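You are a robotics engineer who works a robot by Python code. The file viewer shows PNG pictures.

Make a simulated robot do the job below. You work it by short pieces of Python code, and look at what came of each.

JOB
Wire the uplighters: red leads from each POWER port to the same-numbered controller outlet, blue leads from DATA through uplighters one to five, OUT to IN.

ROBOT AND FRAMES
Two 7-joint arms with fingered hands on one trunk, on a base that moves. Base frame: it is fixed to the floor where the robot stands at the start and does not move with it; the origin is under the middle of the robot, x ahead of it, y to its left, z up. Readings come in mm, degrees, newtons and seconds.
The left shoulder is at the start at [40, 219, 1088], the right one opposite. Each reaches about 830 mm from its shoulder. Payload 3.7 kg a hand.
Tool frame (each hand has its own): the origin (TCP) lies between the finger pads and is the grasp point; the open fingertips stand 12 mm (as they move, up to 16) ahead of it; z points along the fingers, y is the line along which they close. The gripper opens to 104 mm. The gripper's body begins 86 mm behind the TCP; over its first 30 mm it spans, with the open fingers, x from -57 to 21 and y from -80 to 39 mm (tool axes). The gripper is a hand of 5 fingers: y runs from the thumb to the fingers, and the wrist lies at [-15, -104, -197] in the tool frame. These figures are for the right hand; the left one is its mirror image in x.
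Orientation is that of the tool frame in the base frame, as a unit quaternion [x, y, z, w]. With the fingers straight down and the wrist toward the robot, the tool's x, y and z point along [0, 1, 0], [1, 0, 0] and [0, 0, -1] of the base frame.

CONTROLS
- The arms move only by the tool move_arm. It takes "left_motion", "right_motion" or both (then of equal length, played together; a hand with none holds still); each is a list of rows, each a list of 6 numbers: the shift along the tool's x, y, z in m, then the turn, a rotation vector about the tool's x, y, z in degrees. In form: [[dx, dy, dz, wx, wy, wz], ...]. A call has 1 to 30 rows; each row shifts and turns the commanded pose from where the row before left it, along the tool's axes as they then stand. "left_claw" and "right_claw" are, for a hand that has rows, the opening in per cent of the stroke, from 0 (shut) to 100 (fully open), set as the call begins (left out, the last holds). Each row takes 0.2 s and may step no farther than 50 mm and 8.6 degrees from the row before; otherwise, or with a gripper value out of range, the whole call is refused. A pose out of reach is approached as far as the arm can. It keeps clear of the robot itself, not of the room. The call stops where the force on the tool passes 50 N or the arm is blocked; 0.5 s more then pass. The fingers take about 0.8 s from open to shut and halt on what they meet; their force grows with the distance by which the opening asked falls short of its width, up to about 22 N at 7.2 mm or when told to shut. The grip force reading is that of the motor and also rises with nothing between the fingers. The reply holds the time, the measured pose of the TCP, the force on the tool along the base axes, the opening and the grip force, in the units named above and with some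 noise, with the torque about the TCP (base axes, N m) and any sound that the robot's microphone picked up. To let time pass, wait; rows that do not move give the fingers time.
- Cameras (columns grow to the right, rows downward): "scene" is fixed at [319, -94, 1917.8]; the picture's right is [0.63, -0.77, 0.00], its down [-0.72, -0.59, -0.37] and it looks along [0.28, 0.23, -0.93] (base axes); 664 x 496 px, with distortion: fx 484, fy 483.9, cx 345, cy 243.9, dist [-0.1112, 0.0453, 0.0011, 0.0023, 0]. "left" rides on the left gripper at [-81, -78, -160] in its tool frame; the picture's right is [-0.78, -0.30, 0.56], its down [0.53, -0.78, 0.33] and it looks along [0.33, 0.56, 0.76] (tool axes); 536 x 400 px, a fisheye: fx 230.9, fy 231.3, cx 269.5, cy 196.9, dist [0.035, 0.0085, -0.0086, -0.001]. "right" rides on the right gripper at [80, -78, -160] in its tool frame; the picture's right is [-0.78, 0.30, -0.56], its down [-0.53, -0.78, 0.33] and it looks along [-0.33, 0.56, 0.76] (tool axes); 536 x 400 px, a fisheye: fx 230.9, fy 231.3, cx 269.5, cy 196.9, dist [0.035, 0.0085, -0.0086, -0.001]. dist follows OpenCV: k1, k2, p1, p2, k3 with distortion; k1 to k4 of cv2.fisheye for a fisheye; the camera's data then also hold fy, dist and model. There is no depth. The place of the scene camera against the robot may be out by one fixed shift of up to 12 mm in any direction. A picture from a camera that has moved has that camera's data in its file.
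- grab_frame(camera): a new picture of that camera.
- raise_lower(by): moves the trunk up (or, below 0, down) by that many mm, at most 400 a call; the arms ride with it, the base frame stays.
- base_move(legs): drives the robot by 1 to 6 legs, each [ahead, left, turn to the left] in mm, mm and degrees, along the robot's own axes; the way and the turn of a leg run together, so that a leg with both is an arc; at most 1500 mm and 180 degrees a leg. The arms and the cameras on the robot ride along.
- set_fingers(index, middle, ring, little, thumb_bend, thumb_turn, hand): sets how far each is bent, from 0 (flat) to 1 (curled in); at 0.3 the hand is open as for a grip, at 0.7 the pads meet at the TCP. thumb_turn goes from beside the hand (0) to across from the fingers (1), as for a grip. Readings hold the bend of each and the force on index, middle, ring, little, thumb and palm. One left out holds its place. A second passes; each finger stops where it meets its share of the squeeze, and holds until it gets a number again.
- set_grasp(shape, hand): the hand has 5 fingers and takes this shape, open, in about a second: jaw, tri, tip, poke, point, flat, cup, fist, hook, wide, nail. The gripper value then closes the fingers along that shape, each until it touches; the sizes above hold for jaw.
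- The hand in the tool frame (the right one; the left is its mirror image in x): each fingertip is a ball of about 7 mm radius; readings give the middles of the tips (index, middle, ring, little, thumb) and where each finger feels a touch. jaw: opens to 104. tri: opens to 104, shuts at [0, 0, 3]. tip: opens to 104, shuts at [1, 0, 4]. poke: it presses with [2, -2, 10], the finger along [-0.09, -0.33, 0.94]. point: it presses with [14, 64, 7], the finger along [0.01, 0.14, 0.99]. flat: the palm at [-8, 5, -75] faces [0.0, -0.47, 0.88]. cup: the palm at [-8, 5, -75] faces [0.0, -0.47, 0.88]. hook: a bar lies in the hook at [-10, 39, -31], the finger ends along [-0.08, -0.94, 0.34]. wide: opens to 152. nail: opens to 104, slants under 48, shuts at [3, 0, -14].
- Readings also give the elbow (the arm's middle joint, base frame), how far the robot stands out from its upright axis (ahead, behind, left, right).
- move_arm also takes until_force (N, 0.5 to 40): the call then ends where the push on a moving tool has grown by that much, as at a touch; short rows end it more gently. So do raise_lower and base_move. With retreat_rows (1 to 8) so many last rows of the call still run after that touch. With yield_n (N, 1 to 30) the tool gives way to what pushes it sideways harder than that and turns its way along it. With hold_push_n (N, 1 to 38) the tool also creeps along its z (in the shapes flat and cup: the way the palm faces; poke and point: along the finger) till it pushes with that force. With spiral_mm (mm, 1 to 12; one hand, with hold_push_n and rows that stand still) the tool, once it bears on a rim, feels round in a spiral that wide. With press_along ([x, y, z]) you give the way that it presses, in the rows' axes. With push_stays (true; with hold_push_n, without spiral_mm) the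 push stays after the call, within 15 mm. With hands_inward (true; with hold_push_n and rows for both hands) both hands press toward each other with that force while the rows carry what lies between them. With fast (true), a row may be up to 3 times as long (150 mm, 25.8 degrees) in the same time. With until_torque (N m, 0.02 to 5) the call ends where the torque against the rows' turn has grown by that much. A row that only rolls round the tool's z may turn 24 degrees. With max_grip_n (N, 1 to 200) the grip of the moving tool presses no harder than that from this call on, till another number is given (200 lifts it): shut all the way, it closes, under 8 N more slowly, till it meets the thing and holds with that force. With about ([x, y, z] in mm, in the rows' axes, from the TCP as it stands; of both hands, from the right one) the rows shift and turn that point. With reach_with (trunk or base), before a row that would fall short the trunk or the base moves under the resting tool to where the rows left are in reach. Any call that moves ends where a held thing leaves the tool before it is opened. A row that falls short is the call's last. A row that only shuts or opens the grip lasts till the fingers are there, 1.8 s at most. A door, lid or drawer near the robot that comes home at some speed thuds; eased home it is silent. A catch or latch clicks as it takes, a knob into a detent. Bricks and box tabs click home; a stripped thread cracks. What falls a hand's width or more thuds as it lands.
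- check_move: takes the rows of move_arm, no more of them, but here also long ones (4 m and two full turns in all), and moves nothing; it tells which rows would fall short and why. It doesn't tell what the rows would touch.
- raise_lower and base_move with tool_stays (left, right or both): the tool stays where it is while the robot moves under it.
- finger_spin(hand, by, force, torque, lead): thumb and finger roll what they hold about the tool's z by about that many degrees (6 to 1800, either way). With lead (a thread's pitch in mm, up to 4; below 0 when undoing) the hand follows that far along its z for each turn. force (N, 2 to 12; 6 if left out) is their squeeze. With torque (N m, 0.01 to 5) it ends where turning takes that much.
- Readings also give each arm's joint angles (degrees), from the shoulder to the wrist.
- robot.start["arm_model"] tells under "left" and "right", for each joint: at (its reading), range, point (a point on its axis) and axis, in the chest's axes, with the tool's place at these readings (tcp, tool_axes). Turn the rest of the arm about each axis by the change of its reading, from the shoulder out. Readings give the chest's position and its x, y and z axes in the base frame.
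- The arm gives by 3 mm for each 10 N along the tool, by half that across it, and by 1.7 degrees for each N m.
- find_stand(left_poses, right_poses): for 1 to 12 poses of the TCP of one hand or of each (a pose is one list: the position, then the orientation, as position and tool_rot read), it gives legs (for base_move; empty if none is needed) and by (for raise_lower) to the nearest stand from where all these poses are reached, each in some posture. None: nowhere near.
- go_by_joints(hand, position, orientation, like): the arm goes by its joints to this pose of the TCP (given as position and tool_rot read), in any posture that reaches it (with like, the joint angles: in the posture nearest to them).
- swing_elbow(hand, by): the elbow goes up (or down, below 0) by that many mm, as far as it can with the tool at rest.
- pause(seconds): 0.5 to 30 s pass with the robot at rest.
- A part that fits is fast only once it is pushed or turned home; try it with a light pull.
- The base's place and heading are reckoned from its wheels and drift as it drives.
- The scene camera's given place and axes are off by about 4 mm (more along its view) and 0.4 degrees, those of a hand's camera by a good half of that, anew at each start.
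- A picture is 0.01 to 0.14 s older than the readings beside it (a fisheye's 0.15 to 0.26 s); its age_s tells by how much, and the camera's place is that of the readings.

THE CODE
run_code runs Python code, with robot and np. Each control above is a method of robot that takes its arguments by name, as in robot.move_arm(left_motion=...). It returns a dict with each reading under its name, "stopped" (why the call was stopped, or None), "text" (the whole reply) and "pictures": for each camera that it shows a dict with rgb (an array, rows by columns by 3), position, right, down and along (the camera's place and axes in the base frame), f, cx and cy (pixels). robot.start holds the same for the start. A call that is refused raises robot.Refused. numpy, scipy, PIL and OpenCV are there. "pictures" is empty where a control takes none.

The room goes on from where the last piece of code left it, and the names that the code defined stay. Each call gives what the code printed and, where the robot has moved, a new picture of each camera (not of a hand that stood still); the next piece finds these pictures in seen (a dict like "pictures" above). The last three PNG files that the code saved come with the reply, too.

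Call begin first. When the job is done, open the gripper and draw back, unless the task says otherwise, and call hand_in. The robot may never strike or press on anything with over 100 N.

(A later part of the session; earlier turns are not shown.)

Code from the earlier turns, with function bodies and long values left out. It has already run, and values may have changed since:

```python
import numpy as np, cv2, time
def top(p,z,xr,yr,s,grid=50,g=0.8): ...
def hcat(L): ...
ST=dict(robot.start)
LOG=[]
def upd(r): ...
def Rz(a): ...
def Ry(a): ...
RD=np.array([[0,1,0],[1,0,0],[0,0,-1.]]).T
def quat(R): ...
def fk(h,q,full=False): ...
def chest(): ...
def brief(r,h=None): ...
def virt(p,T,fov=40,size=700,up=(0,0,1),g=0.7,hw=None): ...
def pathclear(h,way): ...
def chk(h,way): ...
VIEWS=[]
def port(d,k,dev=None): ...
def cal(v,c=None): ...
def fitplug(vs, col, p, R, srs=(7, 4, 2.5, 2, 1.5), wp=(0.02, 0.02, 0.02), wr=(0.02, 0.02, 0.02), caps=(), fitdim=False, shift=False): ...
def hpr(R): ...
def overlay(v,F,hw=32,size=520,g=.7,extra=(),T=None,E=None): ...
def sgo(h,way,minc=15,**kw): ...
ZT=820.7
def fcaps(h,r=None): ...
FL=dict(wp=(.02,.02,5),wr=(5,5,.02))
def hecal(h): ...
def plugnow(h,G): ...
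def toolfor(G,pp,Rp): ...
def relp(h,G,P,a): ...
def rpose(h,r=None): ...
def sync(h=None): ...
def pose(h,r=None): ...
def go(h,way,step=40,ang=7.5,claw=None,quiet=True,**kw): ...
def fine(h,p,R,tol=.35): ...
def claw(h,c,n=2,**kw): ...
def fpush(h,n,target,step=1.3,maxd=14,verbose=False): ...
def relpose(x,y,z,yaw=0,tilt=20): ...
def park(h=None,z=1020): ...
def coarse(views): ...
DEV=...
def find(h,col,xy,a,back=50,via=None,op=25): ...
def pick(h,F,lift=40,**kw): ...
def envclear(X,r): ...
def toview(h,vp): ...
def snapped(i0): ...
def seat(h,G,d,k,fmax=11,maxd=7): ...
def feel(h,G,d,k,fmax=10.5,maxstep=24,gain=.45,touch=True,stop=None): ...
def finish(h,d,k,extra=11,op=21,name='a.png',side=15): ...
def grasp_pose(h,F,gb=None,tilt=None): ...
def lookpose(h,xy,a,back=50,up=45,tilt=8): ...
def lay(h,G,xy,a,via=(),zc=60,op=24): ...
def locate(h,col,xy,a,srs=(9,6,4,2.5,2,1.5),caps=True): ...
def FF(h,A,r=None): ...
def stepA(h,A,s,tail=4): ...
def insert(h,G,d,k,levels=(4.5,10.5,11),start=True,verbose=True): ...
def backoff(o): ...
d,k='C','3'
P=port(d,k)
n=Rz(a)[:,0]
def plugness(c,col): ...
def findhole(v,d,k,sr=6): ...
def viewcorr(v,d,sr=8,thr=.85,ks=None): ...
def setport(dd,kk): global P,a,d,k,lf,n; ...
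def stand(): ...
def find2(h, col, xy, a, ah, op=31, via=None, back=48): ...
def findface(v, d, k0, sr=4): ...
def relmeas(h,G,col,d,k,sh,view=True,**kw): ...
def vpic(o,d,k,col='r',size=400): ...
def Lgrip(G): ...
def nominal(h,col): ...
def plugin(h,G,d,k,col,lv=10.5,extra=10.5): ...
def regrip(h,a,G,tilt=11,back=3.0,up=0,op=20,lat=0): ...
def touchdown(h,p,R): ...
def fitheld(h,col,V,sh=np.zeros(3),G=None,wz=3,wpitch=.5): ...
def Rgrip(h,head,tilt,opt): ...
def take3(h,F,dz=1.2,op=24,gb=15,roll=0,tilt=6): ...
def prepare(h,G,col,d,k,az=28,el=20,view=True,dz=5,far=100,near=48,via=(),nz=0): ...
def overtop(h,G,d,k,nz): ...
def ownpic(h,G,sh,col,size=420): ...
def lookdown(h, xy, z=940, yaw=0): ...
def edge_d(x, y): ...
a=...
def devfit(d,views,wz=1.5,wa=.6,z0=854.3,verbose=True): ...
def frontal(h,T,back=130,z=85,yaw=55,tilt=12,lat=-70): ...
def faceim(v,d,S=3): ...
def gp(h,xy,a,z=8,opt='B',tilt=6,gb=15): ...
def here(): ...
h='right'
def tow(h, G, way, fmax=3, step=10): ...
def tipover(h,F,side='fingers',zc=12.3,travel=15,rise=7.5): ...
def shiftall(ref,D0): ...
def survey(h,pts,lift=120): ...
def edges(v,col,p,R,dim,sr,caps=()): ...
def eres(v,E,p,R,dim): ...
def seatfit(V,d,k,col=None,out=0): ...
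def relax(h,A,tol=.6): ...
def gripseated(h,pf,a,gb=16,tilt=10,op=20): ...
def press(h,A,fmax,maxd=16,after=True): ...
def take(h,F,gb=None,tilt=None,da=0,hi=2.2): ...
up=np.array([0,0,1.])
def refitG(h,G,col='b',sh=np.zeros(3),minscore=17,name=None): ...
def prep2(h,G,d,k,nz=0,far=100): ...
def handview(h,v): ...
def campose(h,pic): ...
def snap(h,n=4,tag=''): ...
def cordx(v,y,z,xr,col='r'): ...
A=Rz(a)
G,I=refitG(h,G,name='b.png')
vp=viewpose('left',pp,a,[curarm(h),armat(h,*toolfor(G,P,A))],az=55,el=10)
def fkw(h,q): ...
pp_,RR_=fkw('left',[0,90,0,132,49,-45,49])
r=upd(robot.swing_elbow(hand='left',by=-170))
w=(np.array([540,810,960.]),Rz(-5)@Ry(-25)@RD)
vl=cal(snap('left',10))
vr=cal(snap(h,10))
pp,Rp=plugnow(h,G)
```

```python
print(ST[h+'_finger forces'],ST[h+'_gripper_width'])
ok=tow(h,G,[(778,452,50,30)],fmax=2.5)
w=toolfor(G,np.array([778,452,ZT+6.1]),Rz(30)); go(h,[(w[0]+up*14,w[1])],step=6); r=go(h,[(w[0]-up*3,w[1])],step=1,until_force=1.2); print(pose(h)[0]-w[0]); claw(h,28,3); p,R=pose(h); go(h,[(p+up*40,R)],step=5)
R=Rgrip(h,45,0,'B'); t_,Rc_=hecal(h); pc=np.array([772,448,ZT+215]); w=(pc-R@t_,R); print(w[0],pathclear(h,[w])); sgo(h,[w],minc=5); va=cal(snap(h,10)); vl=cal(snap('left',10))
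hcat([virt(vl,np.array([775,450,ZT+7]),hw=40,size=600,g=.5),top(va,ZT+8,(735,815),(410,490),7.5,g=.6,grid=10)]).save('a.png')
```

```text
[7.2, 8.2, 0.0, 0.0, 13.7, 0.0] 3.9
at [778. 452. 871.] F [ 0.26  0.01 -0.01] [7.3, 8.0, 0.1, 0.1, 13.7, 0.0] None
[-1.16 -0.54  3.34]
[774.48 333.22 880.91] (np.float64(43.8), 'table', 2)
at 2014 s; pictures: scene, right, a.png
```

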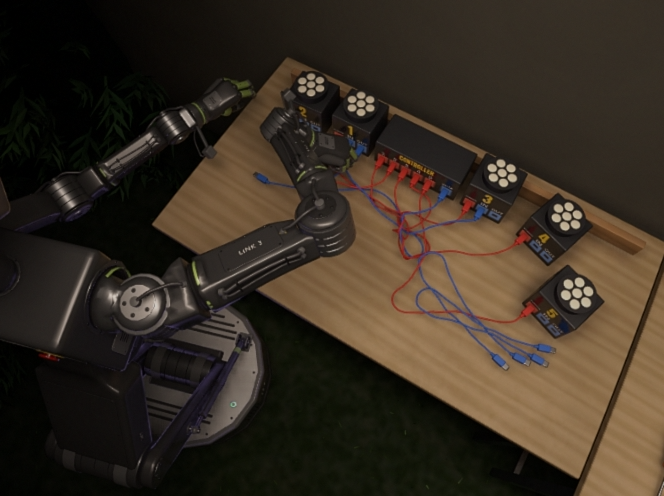

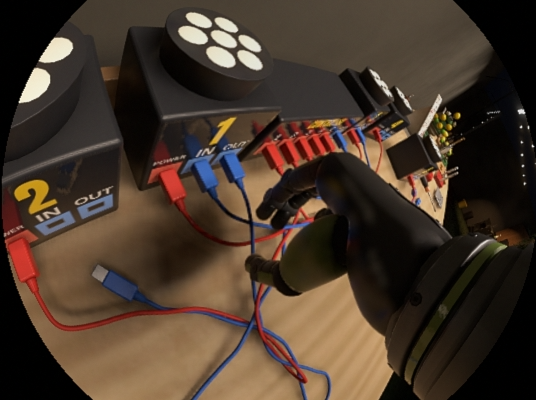

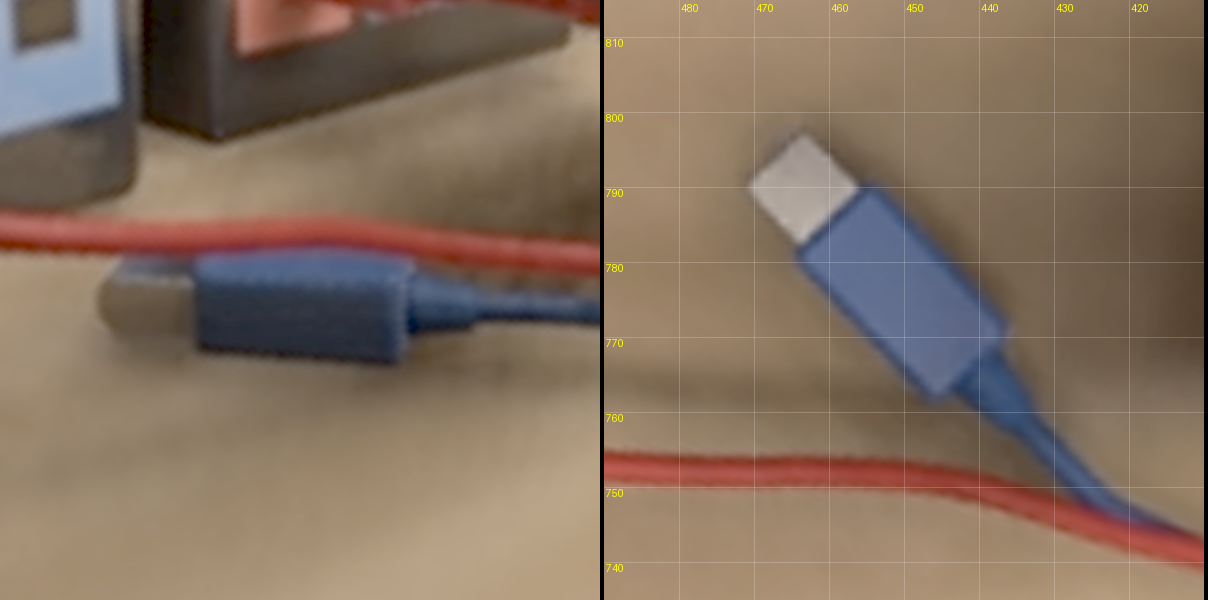

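```python
last=None
for i,l in enumerate(LOG):
    if l['time']>1290 and 'right_finger forces' in l and l['right_finger forces'][4]>12:
        prev=LOG[i-1].get('right_finger forces',[0]*6)
        if prev[4]<5 or (last is not None and l['time']-last>14):
            T=np.array(l['right_fingertips']); print('NEW' if prev[4]<5 else '   ',l['time'],'w',l['right_gripper_width'],'gap %.1f'%((T[0,1]+T[1,1])/2-T[4,1]-14),T[[0,1,4]].tolist(),l['right_bend'],[l['right_finger forces'][j] for j in (0,1,4)],l['right_position'][2]); last=l['time']
```

```text
NEW 1303.1 w 9.7 gap 10.8 [[9.2, 11.7, 3.5], [-9.7, 11.2, 4.3], [-0.6, -13.3, 2.8]] [0.67, 0.68, 1.0, 1.0, 0.65, 1.0] [10.8, 10.5, 21.3] 833.7
    1319.0 w 8.0 gap 9.1 [[9.3, 11.1, 3.5], [-4.5, 9.4, 4.0], [2.5, -12.9, 2.4]] [0.68, 0.68, 1.0, 1.0, 0.65, 1.0] [10.3, 11.3, 21.2] 901.2
    1333.6 w 8.1 gap 8.1 [[8.3, 9.8, 3.1], [-11.2, 9.0, 3.8], [-0.7, -12.7, 3.1]] [0.68, 0.69, 1.0, 1.0, 0.65, 1.0] [10.2, 8.5, 19.4] 861.3
    1348.6 w 8.4 gap 8.6 [[9.7, 10.5, 2.8], [-8.2, 9.1, 3.7], [-0.1, -12.8, 1.9]] [0.68, 0.69, 1.0, 1.0, 0.65, 1.0] [12.0, 9.0, 20.6] 860.1
    1363.2 w 8.1 gap 7.9 [[8.0, 11.0, 3.4], [-9.8, 7.7, 4.0], [0.5, -12.6, 3.2]] [0.68, 0.69, 1.0, 1.0, 0.65, 1.0] [10.4, 7.9, 20.0] 860.3
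    1378.3 w 8.4 gap 9.3 [[9.3, 9.7, 3.5], [-10.3, 9.3, 2.6], [-0.4, -13.8, 3.5]] [0.69, 0.69, 1.0, 1.0, 0.65, 1.0] [9.5, 9.4, 22.2] 860.6
NEW 1404.0 w 9.0 gap 9.6 [[7.9, 9.7, 3.3], [-8.4, 10.3, 4.1], [-0.2, -13.6, 2.3]] [0.68, 0.68, 1.0, 1.0, 0.65, 1.0] [8.5, 11.2, 20.6] 859.0
    1419.3 w 8.2 gap 9.4 [[9.2, 10.3, 3.7], [-7.3, 9.4, 3.9], [-0.1, -13.5, 2.7]] [0.68, 0.68, 1.0, 1.0, 0.65, 1.0] [5.9, 14.0, 22.6] 858.9
NEW 1453.5 w 10.1 gap 9.4 [[8.6, 9.5, 4.7], [-8.6, 11.2, 2.9], [0.4, -13.0, 1.6]] [0.68, 0.68, 1.0, 1.0, 0.64, 1.0] [9.9, 9.0, 18.8] 837.6
NEW 1474.1 w 9.4 gap 9.4 [[9.1, 10.0, 3.9], [-9.7, 11.9, 3.8], [0.1, -12.5, 2.4]] [0.67, 0.68, 1.0, 1.0, 0.64, 1.0] [10.7, 10.2, 21.2] 833.5
    1489.0 w 7.4 gap 9.9 [[7.8, 9.6, 3.5], [-8.5, 9.9, 3.3], [-0.4, -14.1, 3.4]] [0.68, 0.68, 1.0, 1.0, 0.65, 1.0] [10.1, 10.1, 20.2] 916.2
    1503.4 w 7.5 gap 9.2 [[8.7, 11.3, 4.0], [-6.7, 9.6, 4.2], [0.7, -12.8, 2.6]] [0.67, 0.68, 1.0, 1.0, 0.65, 1.0] [10.1, 11.4, 21.8] 877.3
    1517.6 w 7.5 gap 9.0 [[9.7, 9.8, 3.8], [-11.1, 10.0, 4.2], [-1.6, -13.1, 2.2]] [0.67, 0.68, 1.0, 1.0, 0.65, 1.0] [12.1, 8.5, 20.9] 879.4
    1532.9 w 7.9 gap 7.9 [[9.0, 8.4, 2.9], [-9.6, 10.0, 3.8], [-0.7, -12.7, 1.8]] [0.69, 0.68, 1.0, 1.0, 0.65, 1.0] [9.0, 10.3, 19.5] 877.1
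    1547.3 w 7.6 gap 7.8 [[9.5, 8.9, 4.1], [-8.8, 9.2, 3.2], [0.0, -12.7, 1.8]] [0.69, 0.69, 1.0, 1.0, 0.65, 1.0] [10.3, 10.6, 19.9] 861.2
    1561.8 w 7.4 gap 8.4 [[8.7, 9.1, 4.4], [-8.1, 9.6, 3.8], [0.5, -13.0, 2.2]] [0.69, 0.68, 1.0, 1.0, 0.65, 1.0] [8.6, 11.5, 21.1] 860.9
NEW 1570.3 w 8.0 gap 9.5 [[9.5, 9.8, 4.1], [-8.8, 9.6, 4.6], [-0.3, -13.8, 3.1]] [0.67, 0.68, 1.0, 1.0, 0.64, 1.0] [11.6, 9.2, 20.4] 860.0
    1584.6 w 7.8 gap 9.1 [[8.4, 9.6, 4.4], [-8.9, 9.4, 3.3], [0.5, -13.6, 3.4]] [0.67, 0.68, 1.0, 1.0, 0.64, 1.0] [12.5, 9.1, 19.9] 858.6
NEW 1605.3 w 11.3 gap 9.9 [[9.0, 11.7, 2.1], [-8.4, 11.5, 2.5], [0.3, -12.3, 2.0]] [0.67, 0.67, 1.0, 1.0, 0.66, 1.0] [10.2, 8.7, 18.9] 831.7
    1620.4 w 10.7 gap 9.7 [[7.9, 11.1, 3.5], [-8.7, 13.3, 4.5], [-1.1, -11.5, 2.3]] [0.68, 0.66, 1.0, 1.0, 0.66, 1.0] [10.5, 8.9, 19.0] 860.4
    1634.5 w 10.3 gap 8.3 [[7.7, 10.5, 2.6], [-9.2, 11.5, 3.3], [0.2, -11.3, 2.3]] [0.68, 0.66, 1.0, 1.0, 0.66, 1.0] [11.5, 9.5, 19.2] 861.6
    1648.7 w 9.7 gap 9.9 [[7.8, 11.4, 3.0], [-9.6, 12.3, 3.9], [0.0, -12.0, 2.6]] [0.68, 0.66, 1.0, 1.0, 0.66, 1.0] [10.6, 8.8, 19.0] 859.5
NEW 1655.7 w 10.5 gap 10.1 [[8.6, 11.9, 3.8], [-7.8, 12.9, 3.5], [0.8, -11.7, 2.4]] [0.67, 0.66, 1.0, 1.0, 0.66, 1.0] [10.0, 11.0, 20.3] 859.9
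NEW 1693.8 w 7.4 gap 9.2 [[10.5, 8.8, 3.7], [-9.4, 11.0, 4.0], [0.0, -13.3, 3.1]] [0.68, 0.67, 1.0, 1.0, 0.66, 1.0] [10.7, 10.6, 21.4] 833.0
NEW 1715.1 w 9.4 gap 10.0 [[7.1, 10.9, 4.1], [-7.7, 11.3, 4.3], [0.9, -12.9, 2.0]] [0.67, 0.67, 1.0, 1.0, 0.65, 1.0] [10.3, 10.6, 20.7] 832.6
    1730.1 w 8.8 gap 10.1 [[7.1, 10.9, 4.1], [-7.7, 11.3, 4.3], [-0.1, -13.0, 2.3]] [0.67, 0.68, 1.0, 1.0, 0.65, 1.0] [10.2, 11.0, 21.3] 869.9
    1745.1 w 9.4 gap 8.7 [[6.7, 9.6, 4.6], [-10.0, 10.0, 3.2], [0.6, -12.9, 2.3]] [0.68, 0.69, 1.0, 1.0, 0.65, 1.0] [11.0, 8.4, 20.5] 861.2
    1760.0 w 8.9 gap 9.3 [[7.8, 10.1, 3.5], [-10.0, 10.2, 3.6], [-2.1, -13.2, 2.5]] [0.69, 0.68, 1.0, 1.0, 0.65, 1.0] [11.3, 10.2, 20.4] 860.0
NEW 1767.9 w 8.5 gap 10.4 [[9.8, 10.3, 3.9], [-10.3, 9.6, 4.5], [-0.3, -14.5, 2.7]] [0.68, 0.68, 1.0, 1.0, 0.65, 1.0] [9.8, 9.9, 21.1] 861.2
    1782.8 w 8.3 gap 11.2 [[7.1, 11.0, 3.7], [-9.6, 9.9, 4.0], [-0.3, -14.8, 3.2]] [0.68, 0.68, 1.0, 1.0, 0.65, 1.0] [9.4, 9.7, 20.4] 859.9
NEW 1824.6 w 7.0 gap 9.5 [[9.1, 8.2, 3.9], [-8.2, 9.7, 4.5], [0.5, -14.6, 2.8]] [0.68, 0.68, 1.0, 1.0, 0.64, 1.0] [11.2, 9.8, 20.7] 832.1
NEW 1852.6 w 6.3 gap 9.8 [[8.6, 10.0, 4.6], [-8.2, 10.0, 3.7], [-0.4, -13.8, 3.5]] [0.67, 0.68, 1.0, 1.0, 0.66, 1.0] [10.4, 12.6, 22.5] 831.9
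    1869.5 w 4.9 gap 7.2 [[7.8, 9.4, 3.8], [-8.8, 10.1, 4.1], [1.8, -11.5, 2.8]] [0.67, 0.68, 1.0, 1.0, 0.67, 1.0] [8.0, 15.1, 15.2] 882.0
NEW 1898.6 w 7.6 gap 10.9 [[8.7, 10.0, 4.4], [-9.0, 9.2, 3.4], [-0.1, -15.3, 2.6]] [0.68, 0.69, 0.99, 1.0, 0.64, 1.0] [10.7, 11.3, 21.2] 832.8
    1914.2 w 6.7 gap 9.2 [[9.3, 10.1, 4.3], [-11.5, 8.5, 4.5], [-0.1, -13.9, 2.8]] [0.68, 0.69, 1.0, 1.0, 0.65, 1.0] [12.6, 9.7, 22.3] 861.5
    1928.3 w 4.8 gap 9.0 [[9.1, 11.1, 4.8], [-10.5, 8.8, 3.7], [-0.1, -13.1, 3.1]] [0.66, 0.69, 1.0, 1.0, 0.66, 1.0] [12.0, 9.3, 21.1] 860.5
    1943.1 w 1.2 gap 5.4 [[10.1, 7.6, 5.0], [-8.7, 7.3, 4.8], [3.7, -12.0, 2.9]] [0.67, 0.69, 1.0, 1.0, 0.68, 1.0] [8.6, 13.7, 15.8] 874.9
NEW 1968.5 w 6.5 gap 9.4 [[10.1, 10.3, 4.5], [-9.4, 10.3, 4.3], [-1.3, -13.1, 2.9]] [0.67, 0.67, 1.0, 1.0, 0.66, 1.0] [12.2, 11.9, 23.2] 834.2
    1984.7 w 5.4 gap 10.3 [[10.1, 10.3, 4.5], [-5.2, 11.7, 4.8], [0.9, -13.3, 2.4]] [0.67, 0.66, 1.0, 1.0, 0.66, 1.0] [9.6, 14.7, 23.9] 879.6
    2001.2 w 3.9 gap 4.1 [[7.9, 9.6, 4.4], [-8.9, 10.3, 4.8], [-4.4, -8.2, 1.2]] [0.68, 0.67, 1.0, 1.0, 0.68, 1.0] [7.2, 8.2, 13.7] 879.1
at 2014 s; pictures: none, as the robot has not moved
```

```python
src='''
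def take(h,F,gb=None,tilt=None,da=0,hi=2.2,pr=2.5):
    a=hpr(F['R'])[0]; c=F['p']-Rz(a)[:,0]*14; F1=dict(F,p=c+Rz(a+da)[:,0]*14,R=Rz(a+da)); p,R=grasp_pose(h,F1,gb,tilt)
    go(h,[(p+[0,0,9],R)],step=8); fine(h,p+[0,0,9],R); r=touchdown(h,p,R)
    z=np.mean([pose(h)[0][2],r[h+'_position'][2]])
    if z>p[2]+hi: raise Exception('stopped high %.1f'%(z-p[2]))
    if pr: r,dd,f=fpush(h,np.array([0,0,-1.]),-pr,maxd=2.5,step=.5); print('pressed',round(dd,1),round(f,1),r[h+'_finger forces'])
    r=claw(h,0,5); print('grip w',r[h+'_gripper_width'],r[h+'_finger forces'],r[h+'_touch'])
    return None,nominal(h,F['col'])
def look2(h,G,d,k,sh,o='left',name='a.png'):
    a=DEV[d][3]; P=port(d,k); A=Rz(a); vl=cal(snap(h,8)); vl['position']=vl['position']+sh; vr=viewcorr(cal(snap(o,8)),d)
    pp,Rp=plugnow(h,G); caps=[(X+sh,Y+sh,r) for X,Y,r in fcaps(h)]
    F=fitplug([vl,vr],'b',pp,Rp,caps=caps,srs=(3,2.2,1.6),wp=(.08,.08,.1),wr=(.3,.08,.1)); print('model',A.T@(pp-P),'fit',A.T@(F['p']-P),hpr(F['R'])-[a,0,0],F['n'])
    sq=[P+A@[0,y,z] for y,z in((6.5,4.5),(-6.5,4.5),(-6.5,-4.5),(6.5,-4.5),(6.5,4.5))]
    hcat([overlay(vl,F,E=F['Es'][0],hw=30,size=520,g=.5),overlay(vr,F,E=F['Es'][1],hw=36,size=640,g=.45,extra=[sq],T=F['p']+F['R'][:,0]*3)]).save(name); return F
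'''
open('lib21.py','a').write(src); exec(src)
Fa=fitplug([va],'b',[785.5,459.5,ZT+6.15],Rz(43),srs=(4,2.5,2,1.5),**FL); Fa['v']=va; print(Fa['p'],hpr(Fa['R']),Fa['n'])
claw(h,24,2); p,R=grasp_pose(h,Fa,gb=14); u=Rz(hpr(Fa['R'])[0])[:,1]; sgo(h,[(p+up*55-u*20,R),(p+up*40-u*7,R)],minc=3); fine(h,p+up*40-u*7,R)
F=locate(h,'b',Fa['p'],hpr(Fa['R'])[0],srs=(3,2.5,2,1.5))
assert np.linalg.norm(F['p']-Fa['p'])<3.2 and F['n'][0][0]>22
F['p']=.6*F['p']+.4*Fa['p']; F['R']=Fa['R']; p,R=grasp_pose(h,F,gb=14)
sgo(h,[(p+up*14-u*7,R)],minc=1,step=4); go(h,[(p+up*13,R)],step=2)
G=pick(h,F,lift=30,gb=14); G=(G[0]-G[1][:,0]*2-G[1][:,2]*-.7,G[1])
w=toolfor(G,P-n*50+up*14,A); sgo(h,[w],minc=1,step=10,ang=5); w=toolfor(G,P-n*26,A); sgo(h,[w],minc=1,step=8); fine(h,*w)
print(ST[h+'_finger forces'],FF(h,A)); F2=look2(h,G,'2','I',np.zeros(3))
```

```text
[785.64 460.2  826.85] [45.31  0.    0.  ] [(58, 68)]
plug [784.54 459.43 826.85] 45.3 [(23, 65)] 0.25
touch z 832.6 aim 832.7 [0.0, 0.1, 0.0, 0.0, 1.0, 0.1]
pressed 1.1 -3.0 [0.1, 0.1, 0.0, 0.0, 3.8, 0.0]
grip w 9.0 [9.5, 13.9, 0.0, 0.0, 20.9, 0.1] [[7.5, 7.4, 4.2], [-8.3, 8.6, 5.1], None, None, [-0.4, -8.0, 2.9]]
lifted [9.6, 10.9, 0.0, 0.0, 20.5, 0.1] [-0.2, 1.1, -0.2]
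[9.4, 11.0, 0.0, 0.1, 20.3, 0.0] [-0.42 -0.15 -0.14]
no port seen
model [-26.09  -0.32   0.03] fit [-25.16   0.04   2.65] [-0.88  1.33 -0.28] [(18, 75), (14, 58)]
at 2035 s; pictures: scene, right, a.png
```

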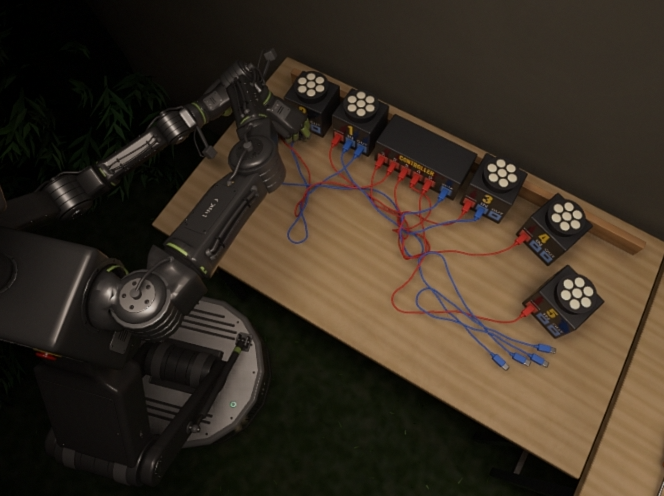

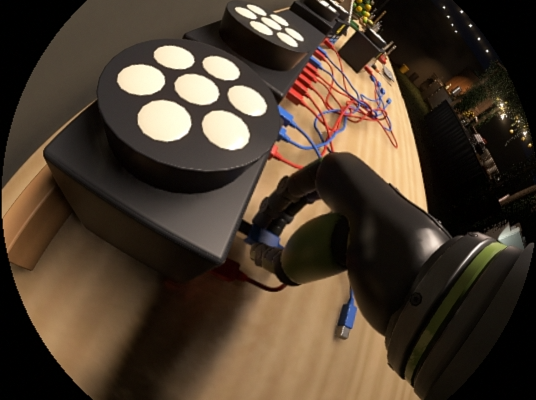

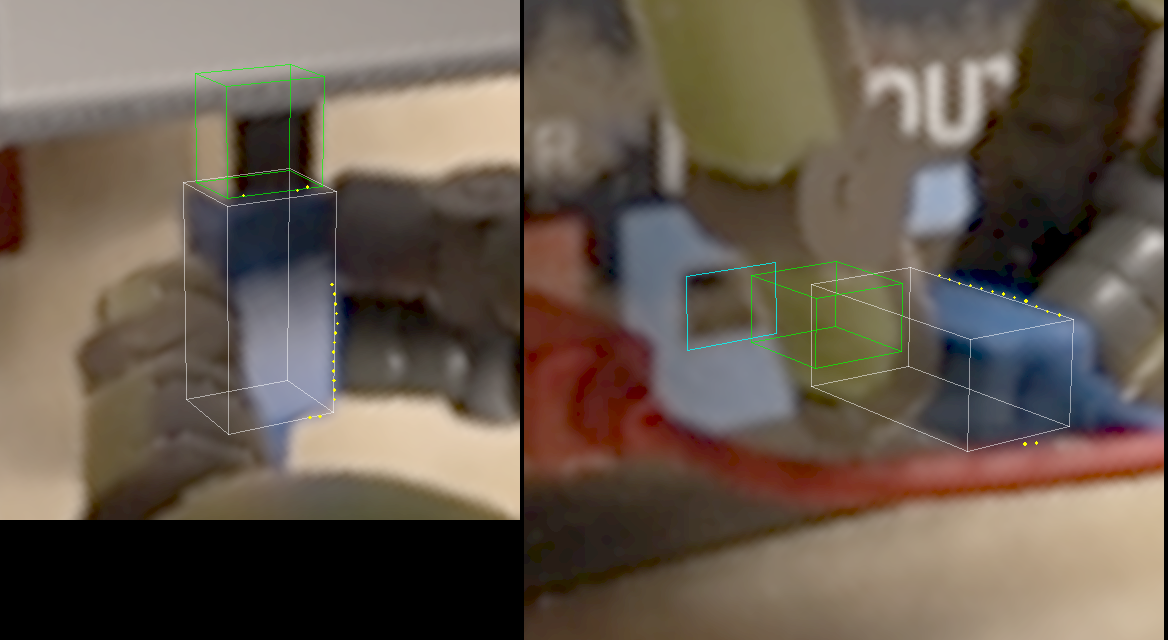

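```python
w=toolfor(G,P-n*62+up*8,A); go(h,[w],step=10); fine(h,*w)
v=cal(snap(h,10)); Fr=seatfit([v],'2','P'); pp,Rp=plugnow(h,G); Fb=fitheld(h,'b',[v],G=G); print(A.T@(Fb['p']-pp),hpr(Fb['R'])-[a,0,0],ST[h+'_finger forces'])
vl=cal(snap('left',10)); vl2=viewcorr(vl,'2'); 
hcat([overlay(v,dict(p=port('2','P'),R=A,col='r'),hw=28,size=420,g=.5),overlay(v,dict(p=pp,R=Rp,col='b'),hw=28,size=420,g=.5),overlay(vl2,dict(p=pp,R=Rp,col='b'),hw=34,size=520,g=.5)]).save('a.png'); faceim(vl,'2',5).save('b.png')
```

```text
2 P rel [-1.22  1.14  0.18] hpr [-0.43  0.7   1.26] [(53, 75)] 0.1
  scores [(13, -2.1), (12, -1.1), (12, -2.4), (12, -1.0)]
[-0.02 -1.11  0.01] [-2.1  -0.01 -0.01] [10.5, 10.3, 0.0, 0.0, 20.9, 0.1]
  cam shift [-0.36 -0.51 -0.6 ] [('I', 0.98)] res 0.02
at 2037 s; pictures: scene, right, a.png, b.png
```

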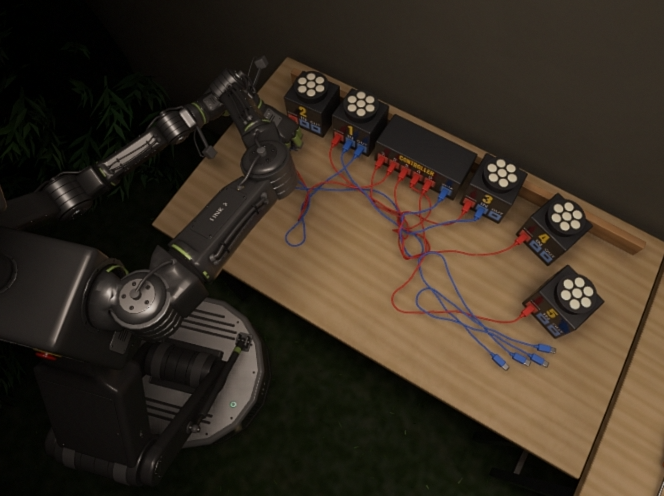

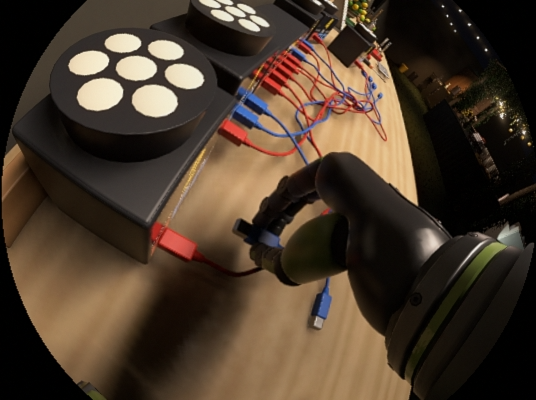

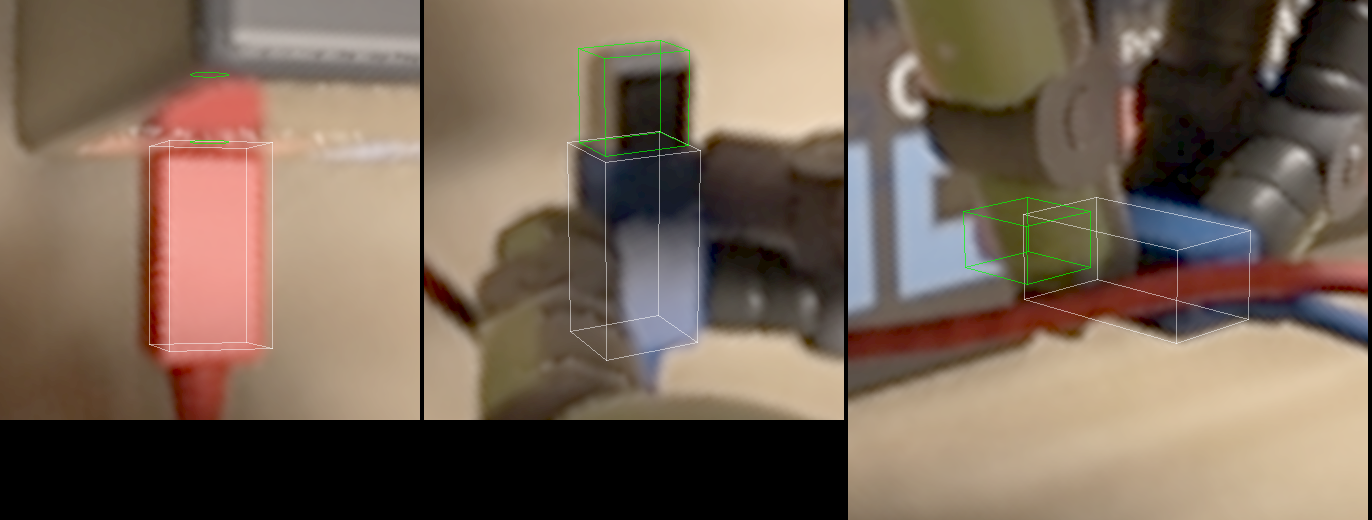

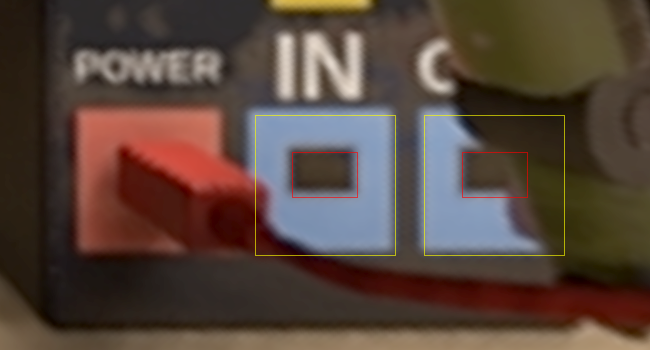

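```python
G=(G[0]+G[1]@[1.2,-2.1,.6],G[1]@Rz(-1))
ok=insert(h,G,d,k,levels=(4.5,7))
print(relp(h,G,P,a))
```

```text
-13.3:(-0.4 -0.3 -0.5) -12.0:(-0.4 -0.4 -0.8) -10.7:(-1.6 -0.7 -0.8) -9.4:(-4.4 -0.3 -0.1) -8.6:(-5.9 -1.5 -0.3) RELAX -11.4:(-2.8 -0.2 -0.4) -12.6:(-0.8 -0.2 -0.2) 
 -11.3:(-1.1 -1.0 -0.3) -10.0:(-1.2 0.1 0.2) -8.7:(-1.5 -0.4 0.7) -7.4:(-2.3 -1.7 0.8) -6.1:(-3.7 -1.8 0.0) -4.8:(-4.4 -2.2 0.7) -3.5:(-3.8 -3.5 0.2) -2.2:(-4.2 -3.7 0.3) -0.9:(-6.2 -3.3 0.4) -0.1:(-6.7 -3.0 0.5) 0.7:(-8.1 -3.2 0.7)
snap [] [12.3, 11.4, 0.0, 0.0, 20.8, 0.1] T [-0.06  0.02 -0.08]
[-0.01 -0.67  0.54]
at 2063 s; pictures: scene, right
```

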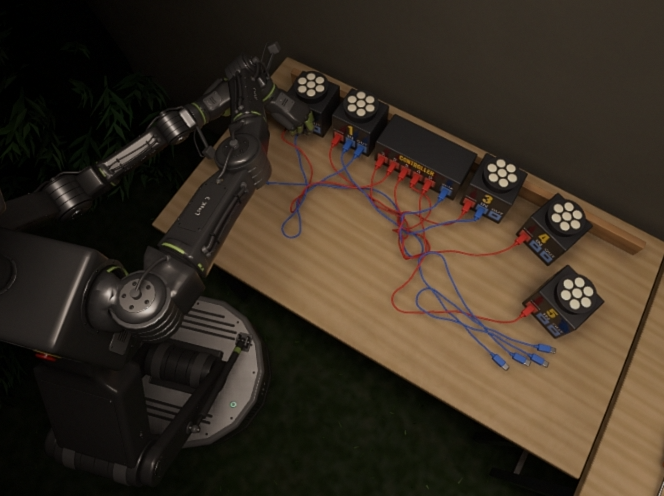

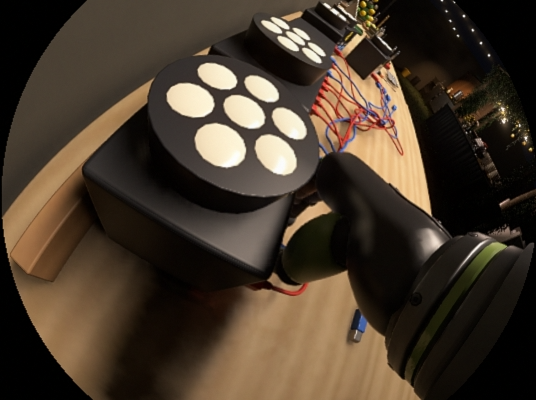

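```python
fpush(h,n,-.8); f=FF(h,A); print(relp(h,G,P,a),f)
f=stepA(h,A,[0,float(np.clip(f[1]*.4,-1.3,1.3)),0]); print(f)
G=regrip(h,a,G,back=2.5,up=0)
ok=press(h,A,13.5)
if ok: v=finish(h,d,k,extra=11,op=20)
else: vpic('left',d,k,'b',size=600).save('a.png')
```

```text
[-3.85 -0.62  0.24] [ 1.45 -2.41  0.06]
[ 2.05 -1.51 -0.23]
open [0.0, 0.1, 0.0, 0.0, 2.3, 0.0]
regrip [10.4, 10.4, 0.1, 0.1, 21.6, 0.0] [[7.6, 7.8, 4.7], [-10.9, 8.4, 4.4], None, None, [-0.6, -6.9, 2.8]] [ 0.35 -0.48  0.37]
   !! heard: snap
2.0:(-3.5 0.2 0.7) 4.0:(-6.5 -0.4 0.5) 6.0:(-9.8 -0.9 1.2) 7.3:(-11.1 -1.5 1.2) 8.1:(-10.3 -1.9 0.7) 9.2:(-8.5 -0.9 0.4)
snap [(2080.4, 'snap')] [11.5, 11.0, 0.0, 0.0, 22.0, 0.0] T [-0.02  0.05 -0.01]
   [(-7.8), (1.1, (-8.7)), (2.1, (-11.4))]
open [0.1, 0.1, 0.0, 0.0, 1.6, 0.1] [-0.05 -1.04  0.2 ]
at 2094 s; pictures: scene, right, a.png
```

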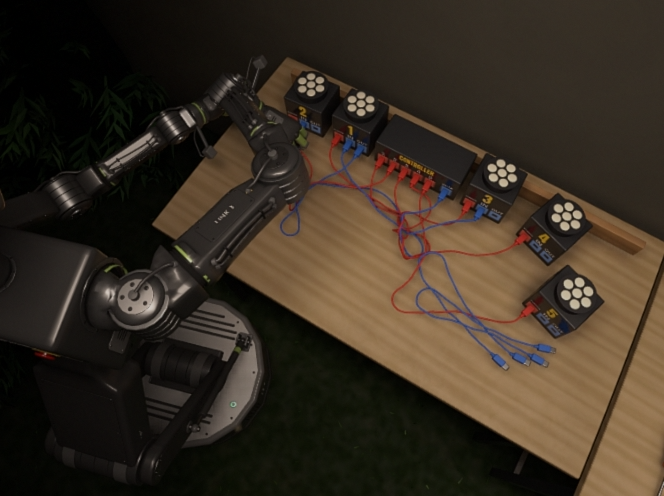

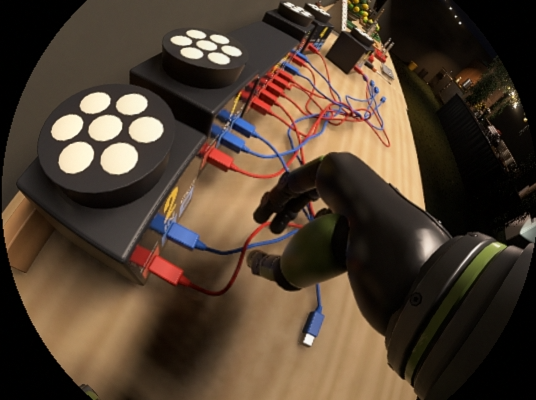

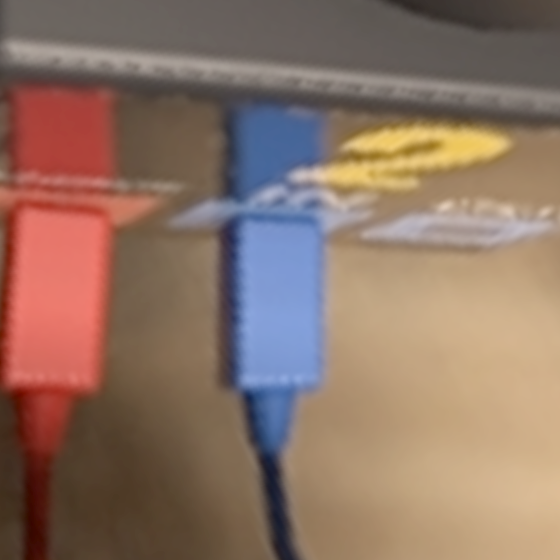

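```python
sgo('left',[(vp[0]+[-60,60,50],vp[1]),(np.array([540,820,960.]),Rz(-5)@Ry(-25)@RD)],step=25,minc=10); sync(h)
p,R=pose(h); sgo(h,[(p+[0,0,40]-n*30,R),(np.array([735,310,ZT+110.]),Rgrip(h,70,2,'B'))]); va=cal(snap(h,8))
devfit('2',[VIEWS[-1],VIEWS[-2]],wa=.3)
top(va,ZT+8,(520,850),(240,560),3.2,g=.6).save('a.png')
```

```text
2 1 [829.43 488.55 854.3   11.94] rms 0.0 [-0.  0.]
at 2100 s; pictures: scene, right, left, a.png
```

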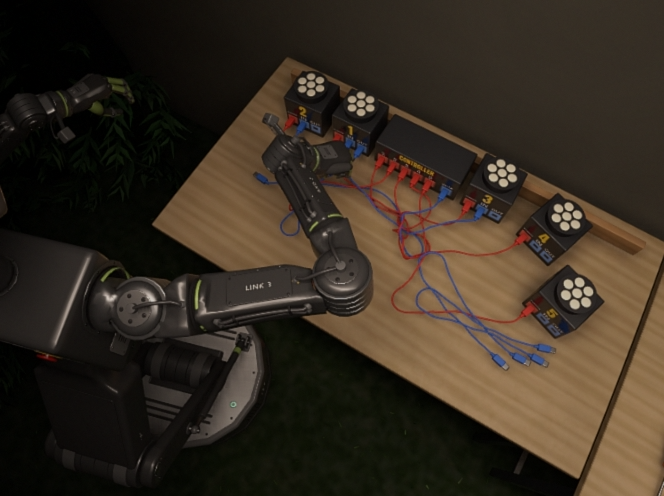

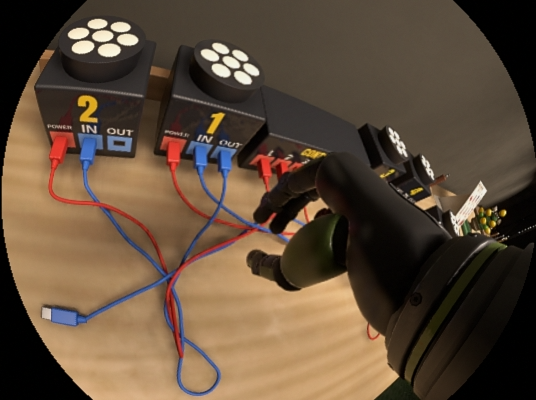

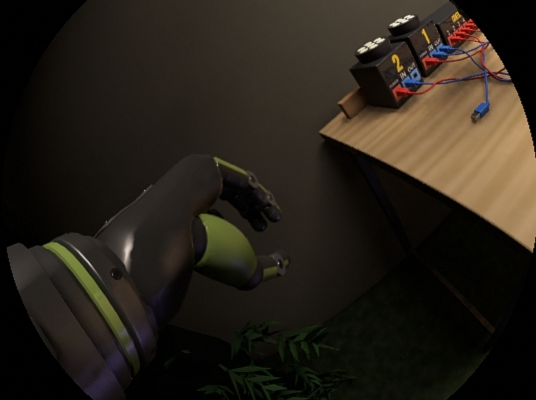

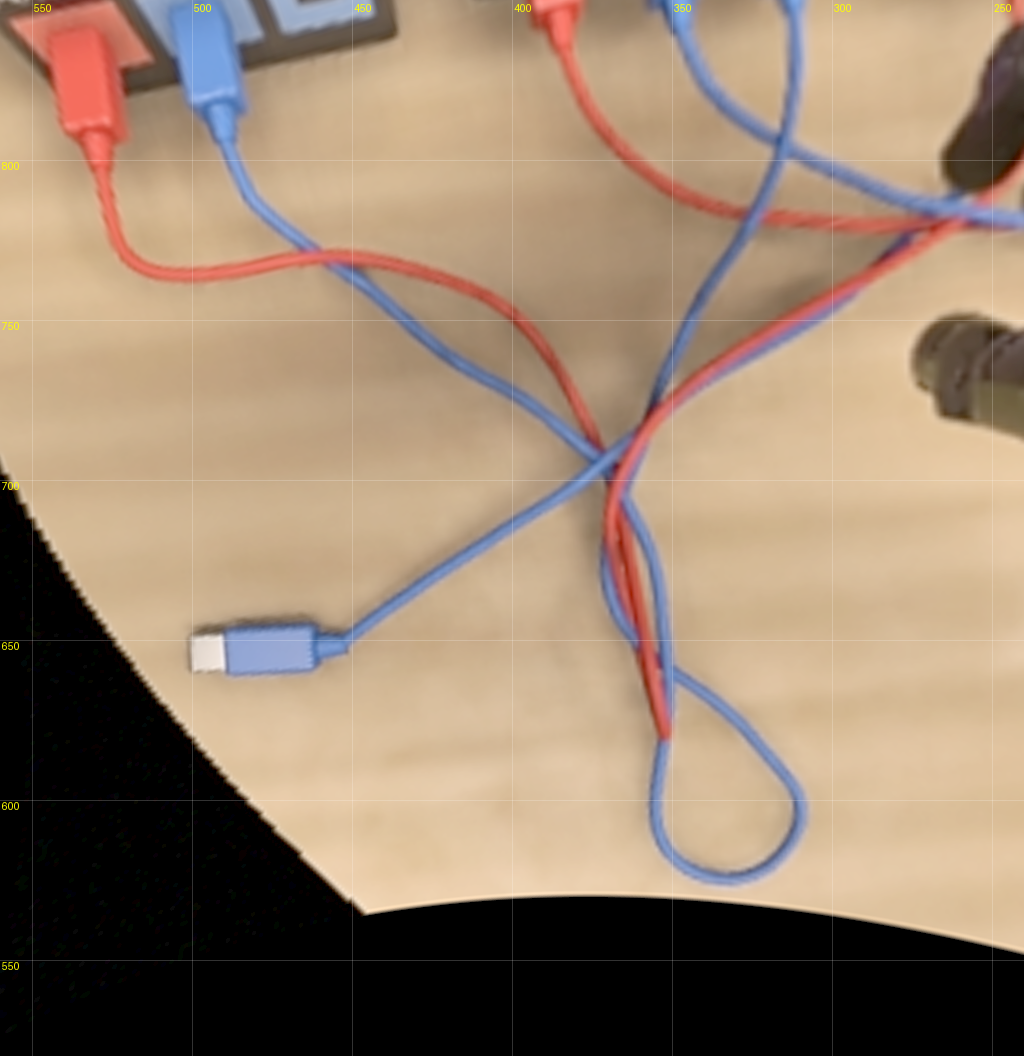

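```python
src='''
def prep3(h,G,d,k,nb,nz=10,dist=64,name='a.png'):
    a=DEV[d][3]; P=port(d,k); A=Rz(a); n=A[:,0]
    w=toolfor(G,P-n*dist+[0,0,nz],A); sgo(h,[w],minc=1,step=10,ang=5); fine(h,*w)
    v=cal(snap(h,10)); Fn=seatfit([v],d,nb); e=A.T@(Fn['p']-port(d,nb)); e[2]=0
    pp,Rp=plugnow(h,G); Fb=fitheld(h,'b',[v],G=G); db=A.T@(Fb['p']-pp); yaw=hpr(Fb['R'])[0]-a
    print('held d',db,'yaw %.1f'%yaw,Fb['n'],ST[h+'_finger forces'],FF(h,A))
    hcat([overlay(v,Fn,E=Fn['Es'][0],hw=28,size=400,g=.5),overlay(v,dict(p=pp,R=Rp,col='b'),hw=28,size=400,g=.5),overlay(v,Fb,E=Fb['Es'][0],hw=28,size=400,g=.5)]).save(name)
    return e,db,yaw
def corr(G,e,db,yaw=0): return (G[0]+G[1]@(np.array(db,float)-np.array(e,float)),G[1]@Rz(yaw))
'''
open('lib21.py','a').write(src); exec(src)
setport('2','O'); A=Rz(a)
F=find(h,'b',(646,489),92,via=[(np.array([690,400,ZT+120.]),Rgrip(h,85,8,'B'))],op=25); print(F['ok'],F['p'],hpr(F['R']))
assert F['ok']
G=pick(h,F,lift=50,gb=14); G=(G[0]-G[1][:,0]*2+G[1][:,2]*.9,G[1])
G,I=refitG(h,G,name='b.png')
sgo(h,[toolfor(G,np.array([700,470,ZT+68]),Rz(50)),toolfor(G,np.array([745,440,ZT+62]),Rz(a))],step=10,ang=4,minc=5); print(FF(h,A))
e,db,yaw=prep3(h,G,'2','O','I',nz=24)
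```

```text
plug [646.72 486.95 826.85] 92.9 [(48, 61)] 0.15
plug [646.   486.56 826.85] 93.3 [(37, 69)] 0.09
True [646.   486.56 826.85] [93.07 -0.    0.  ]
touch z 833.0 aim 832.7 [0.0, 0.1, 0.1, 0.0, 0.4, 0.0]
pressed 0.8 -2.2 [0.0, 0.1, 0.0, 0.0, 2.5, 0.0]
grip w 6.5 [12.5, 10.8, 0.0, 0.1, 23.1, 0.0] [[10.0, 4.7, 4.0], [-11.2, 6.4, 4.3], None, None, [0.2, -10.2, 3.4]]
lifted [13.1, 11.0, 0.0, 0.1, 24.1, 0.1] [-0.5, -0.3, -0.1]
  scores [(18, 8.6), (17, 8.7), (12, 2.0), (12, 3.8)]
refit score 22 d [ 0.62  4.7  -0.06] [ 8.57 -0.28 -0.01] L 15.3 used
[-0.08 -0.13 -0.12]
2 I rel [ 1.33 -1.48 -0.07] hpr [-0.51 -0.27 -1.06] [(48, 70)] 0.32
  scores [(7, -3.7), (6, -2.8), (5, -8.7), (4, -7.8)]
held d [-1.02 -0.41 -0.02] yaw -3.7 [(11, 75)] [11.6, 9.8, 0.0, 0.1, 21.5, 0.0] [-0.11  0.1  -0.11]
at 2123 s; pictures: scene, right, b.png, a.png
```

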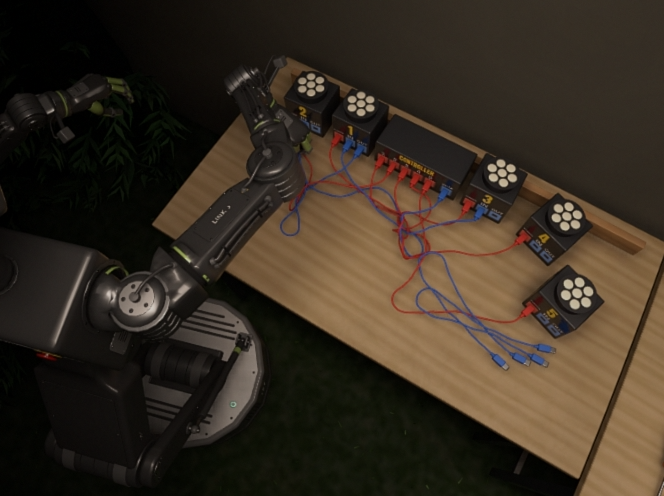

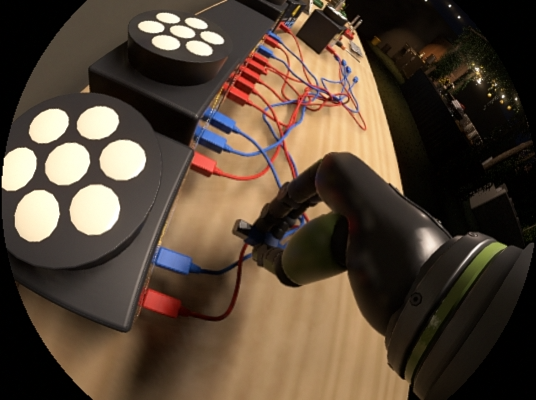

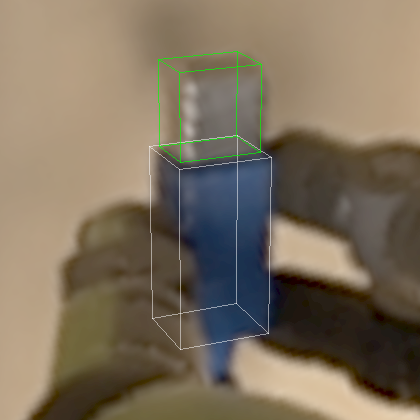

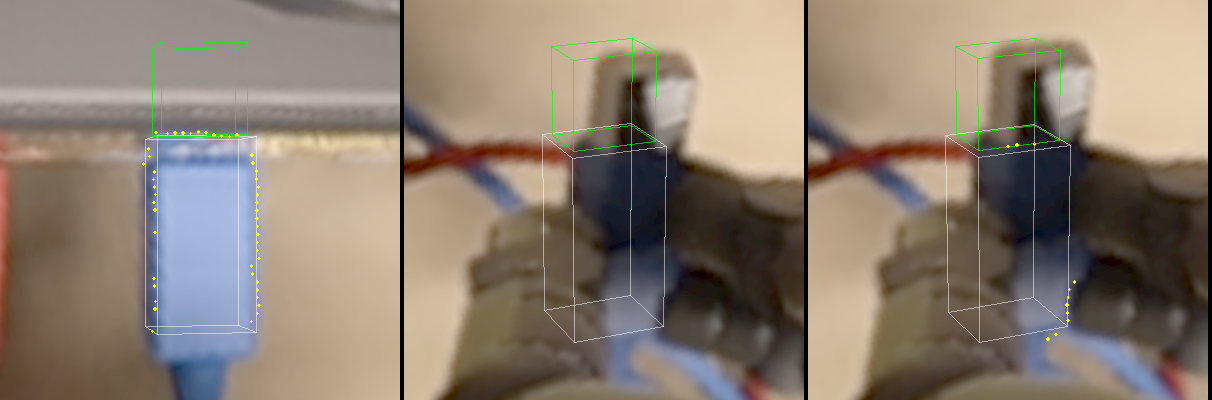

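```python
src='''
def widefit(h,G,v,col='b'):
    pp,Rp=plugnow(h,G); caps=fcaps(h); out=[]
    for dx in(-2,1):
        for dy,da in[(0,0),(2.5,5),(-2.5,-5),(-1.5,2),(1.5,-2),(4.5,9),(-4.5,-9)]:
            F=fitplug([v],col,pp+Rp@[dx,dy,0],Rp@Rz(da),caps=caps,srs=(2.5,2,1.6),wp=(.15,.08,3),wr=(.5,.5,.08)); E=F['Es'][0]
            r=eres(v,E,F['p'],F['R'],F['dim']) if E and len(E['a']) else np.zeros(0); out.append((np.exp(-r**2/2/.35**2).sum(),F))
    out.sort(key=lambda o:-o[0]); print([(round(s),*(Rp.T@(F['p']-pp))[:2].round(1).tolist(),round(float(hpr(Rp.T@F['R'])[0]),1)) for s,F in out[:5]]); return out[0][1]
def heldpic(h,G,name='a.png',n=12):
    v=cal(snap(h,n)); pp,Rp=plugnow(h,G); F=widefit(h,G,v)
    hcat([overlay(v,dict(p=pp,R=Rp,col='b'),hw=26,size=520,g=.45),overlay(v,F,E=F['Es'][0],hw=26,size=520,g=.45)]).save(name); return F
'''
open('lib21.py','a').write(src); exec(src)
vN=cal(VIEWS[-1]); L=[]
for kk in 'PI':
    Fn=seatfit([vN],'2',kk,out=2.5); L.append(overlay(vN,Fn,E=Fn['Es'][0],hw=28,size=400,g=.5))
hcat(L).save('b.png')
G=corr(G,[0,0,0],[-2.2,-4.3,0],-9)
w=toolfor(G,P-n*31+up*24,A); go(h,[w],step=8,ang=3); w=toolfor(G,P-n*31+up*2,A); go(h,[w],step=5); fine(h,*w); print(ST[h+'_finger forces'],FF(h,A),ST[h+'_fingertips'])
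F2=heldpic(h,G)
```

```text
2 P rel [-2.61 -0.96  0.1 ] hpr [-3.27  0.28 -0.1 ] [(52, 73)] 0.3
2 I rel [ 1.33 -1.54 -0.02] hpr [-0.97 -0.05 -0.9 ] [(46, 70)] 0.29
[11.4, 9.0, 0.0, 0.0, 20.5, 0.0] [ 0.19  0.07 -0.15] [[5.8, 7.8, 4.5], [-11.0, 9.2, 3.1], [-25.5, -3.9, -65.0], [-36.5, -6.5, -70.9], [-0.9, -12.0, 2.8]]
[(11, 1.7, 1.0, -4.1), (11, 1.7, 1.8, -2.3), (10, 1.5, -1.7, -10.4), (10, 1.4, -1.9, -10.9), (10, 1.8, 0.6, -4.9)]
at 2128 s; pictures: scene, right, b.png, a.png
```

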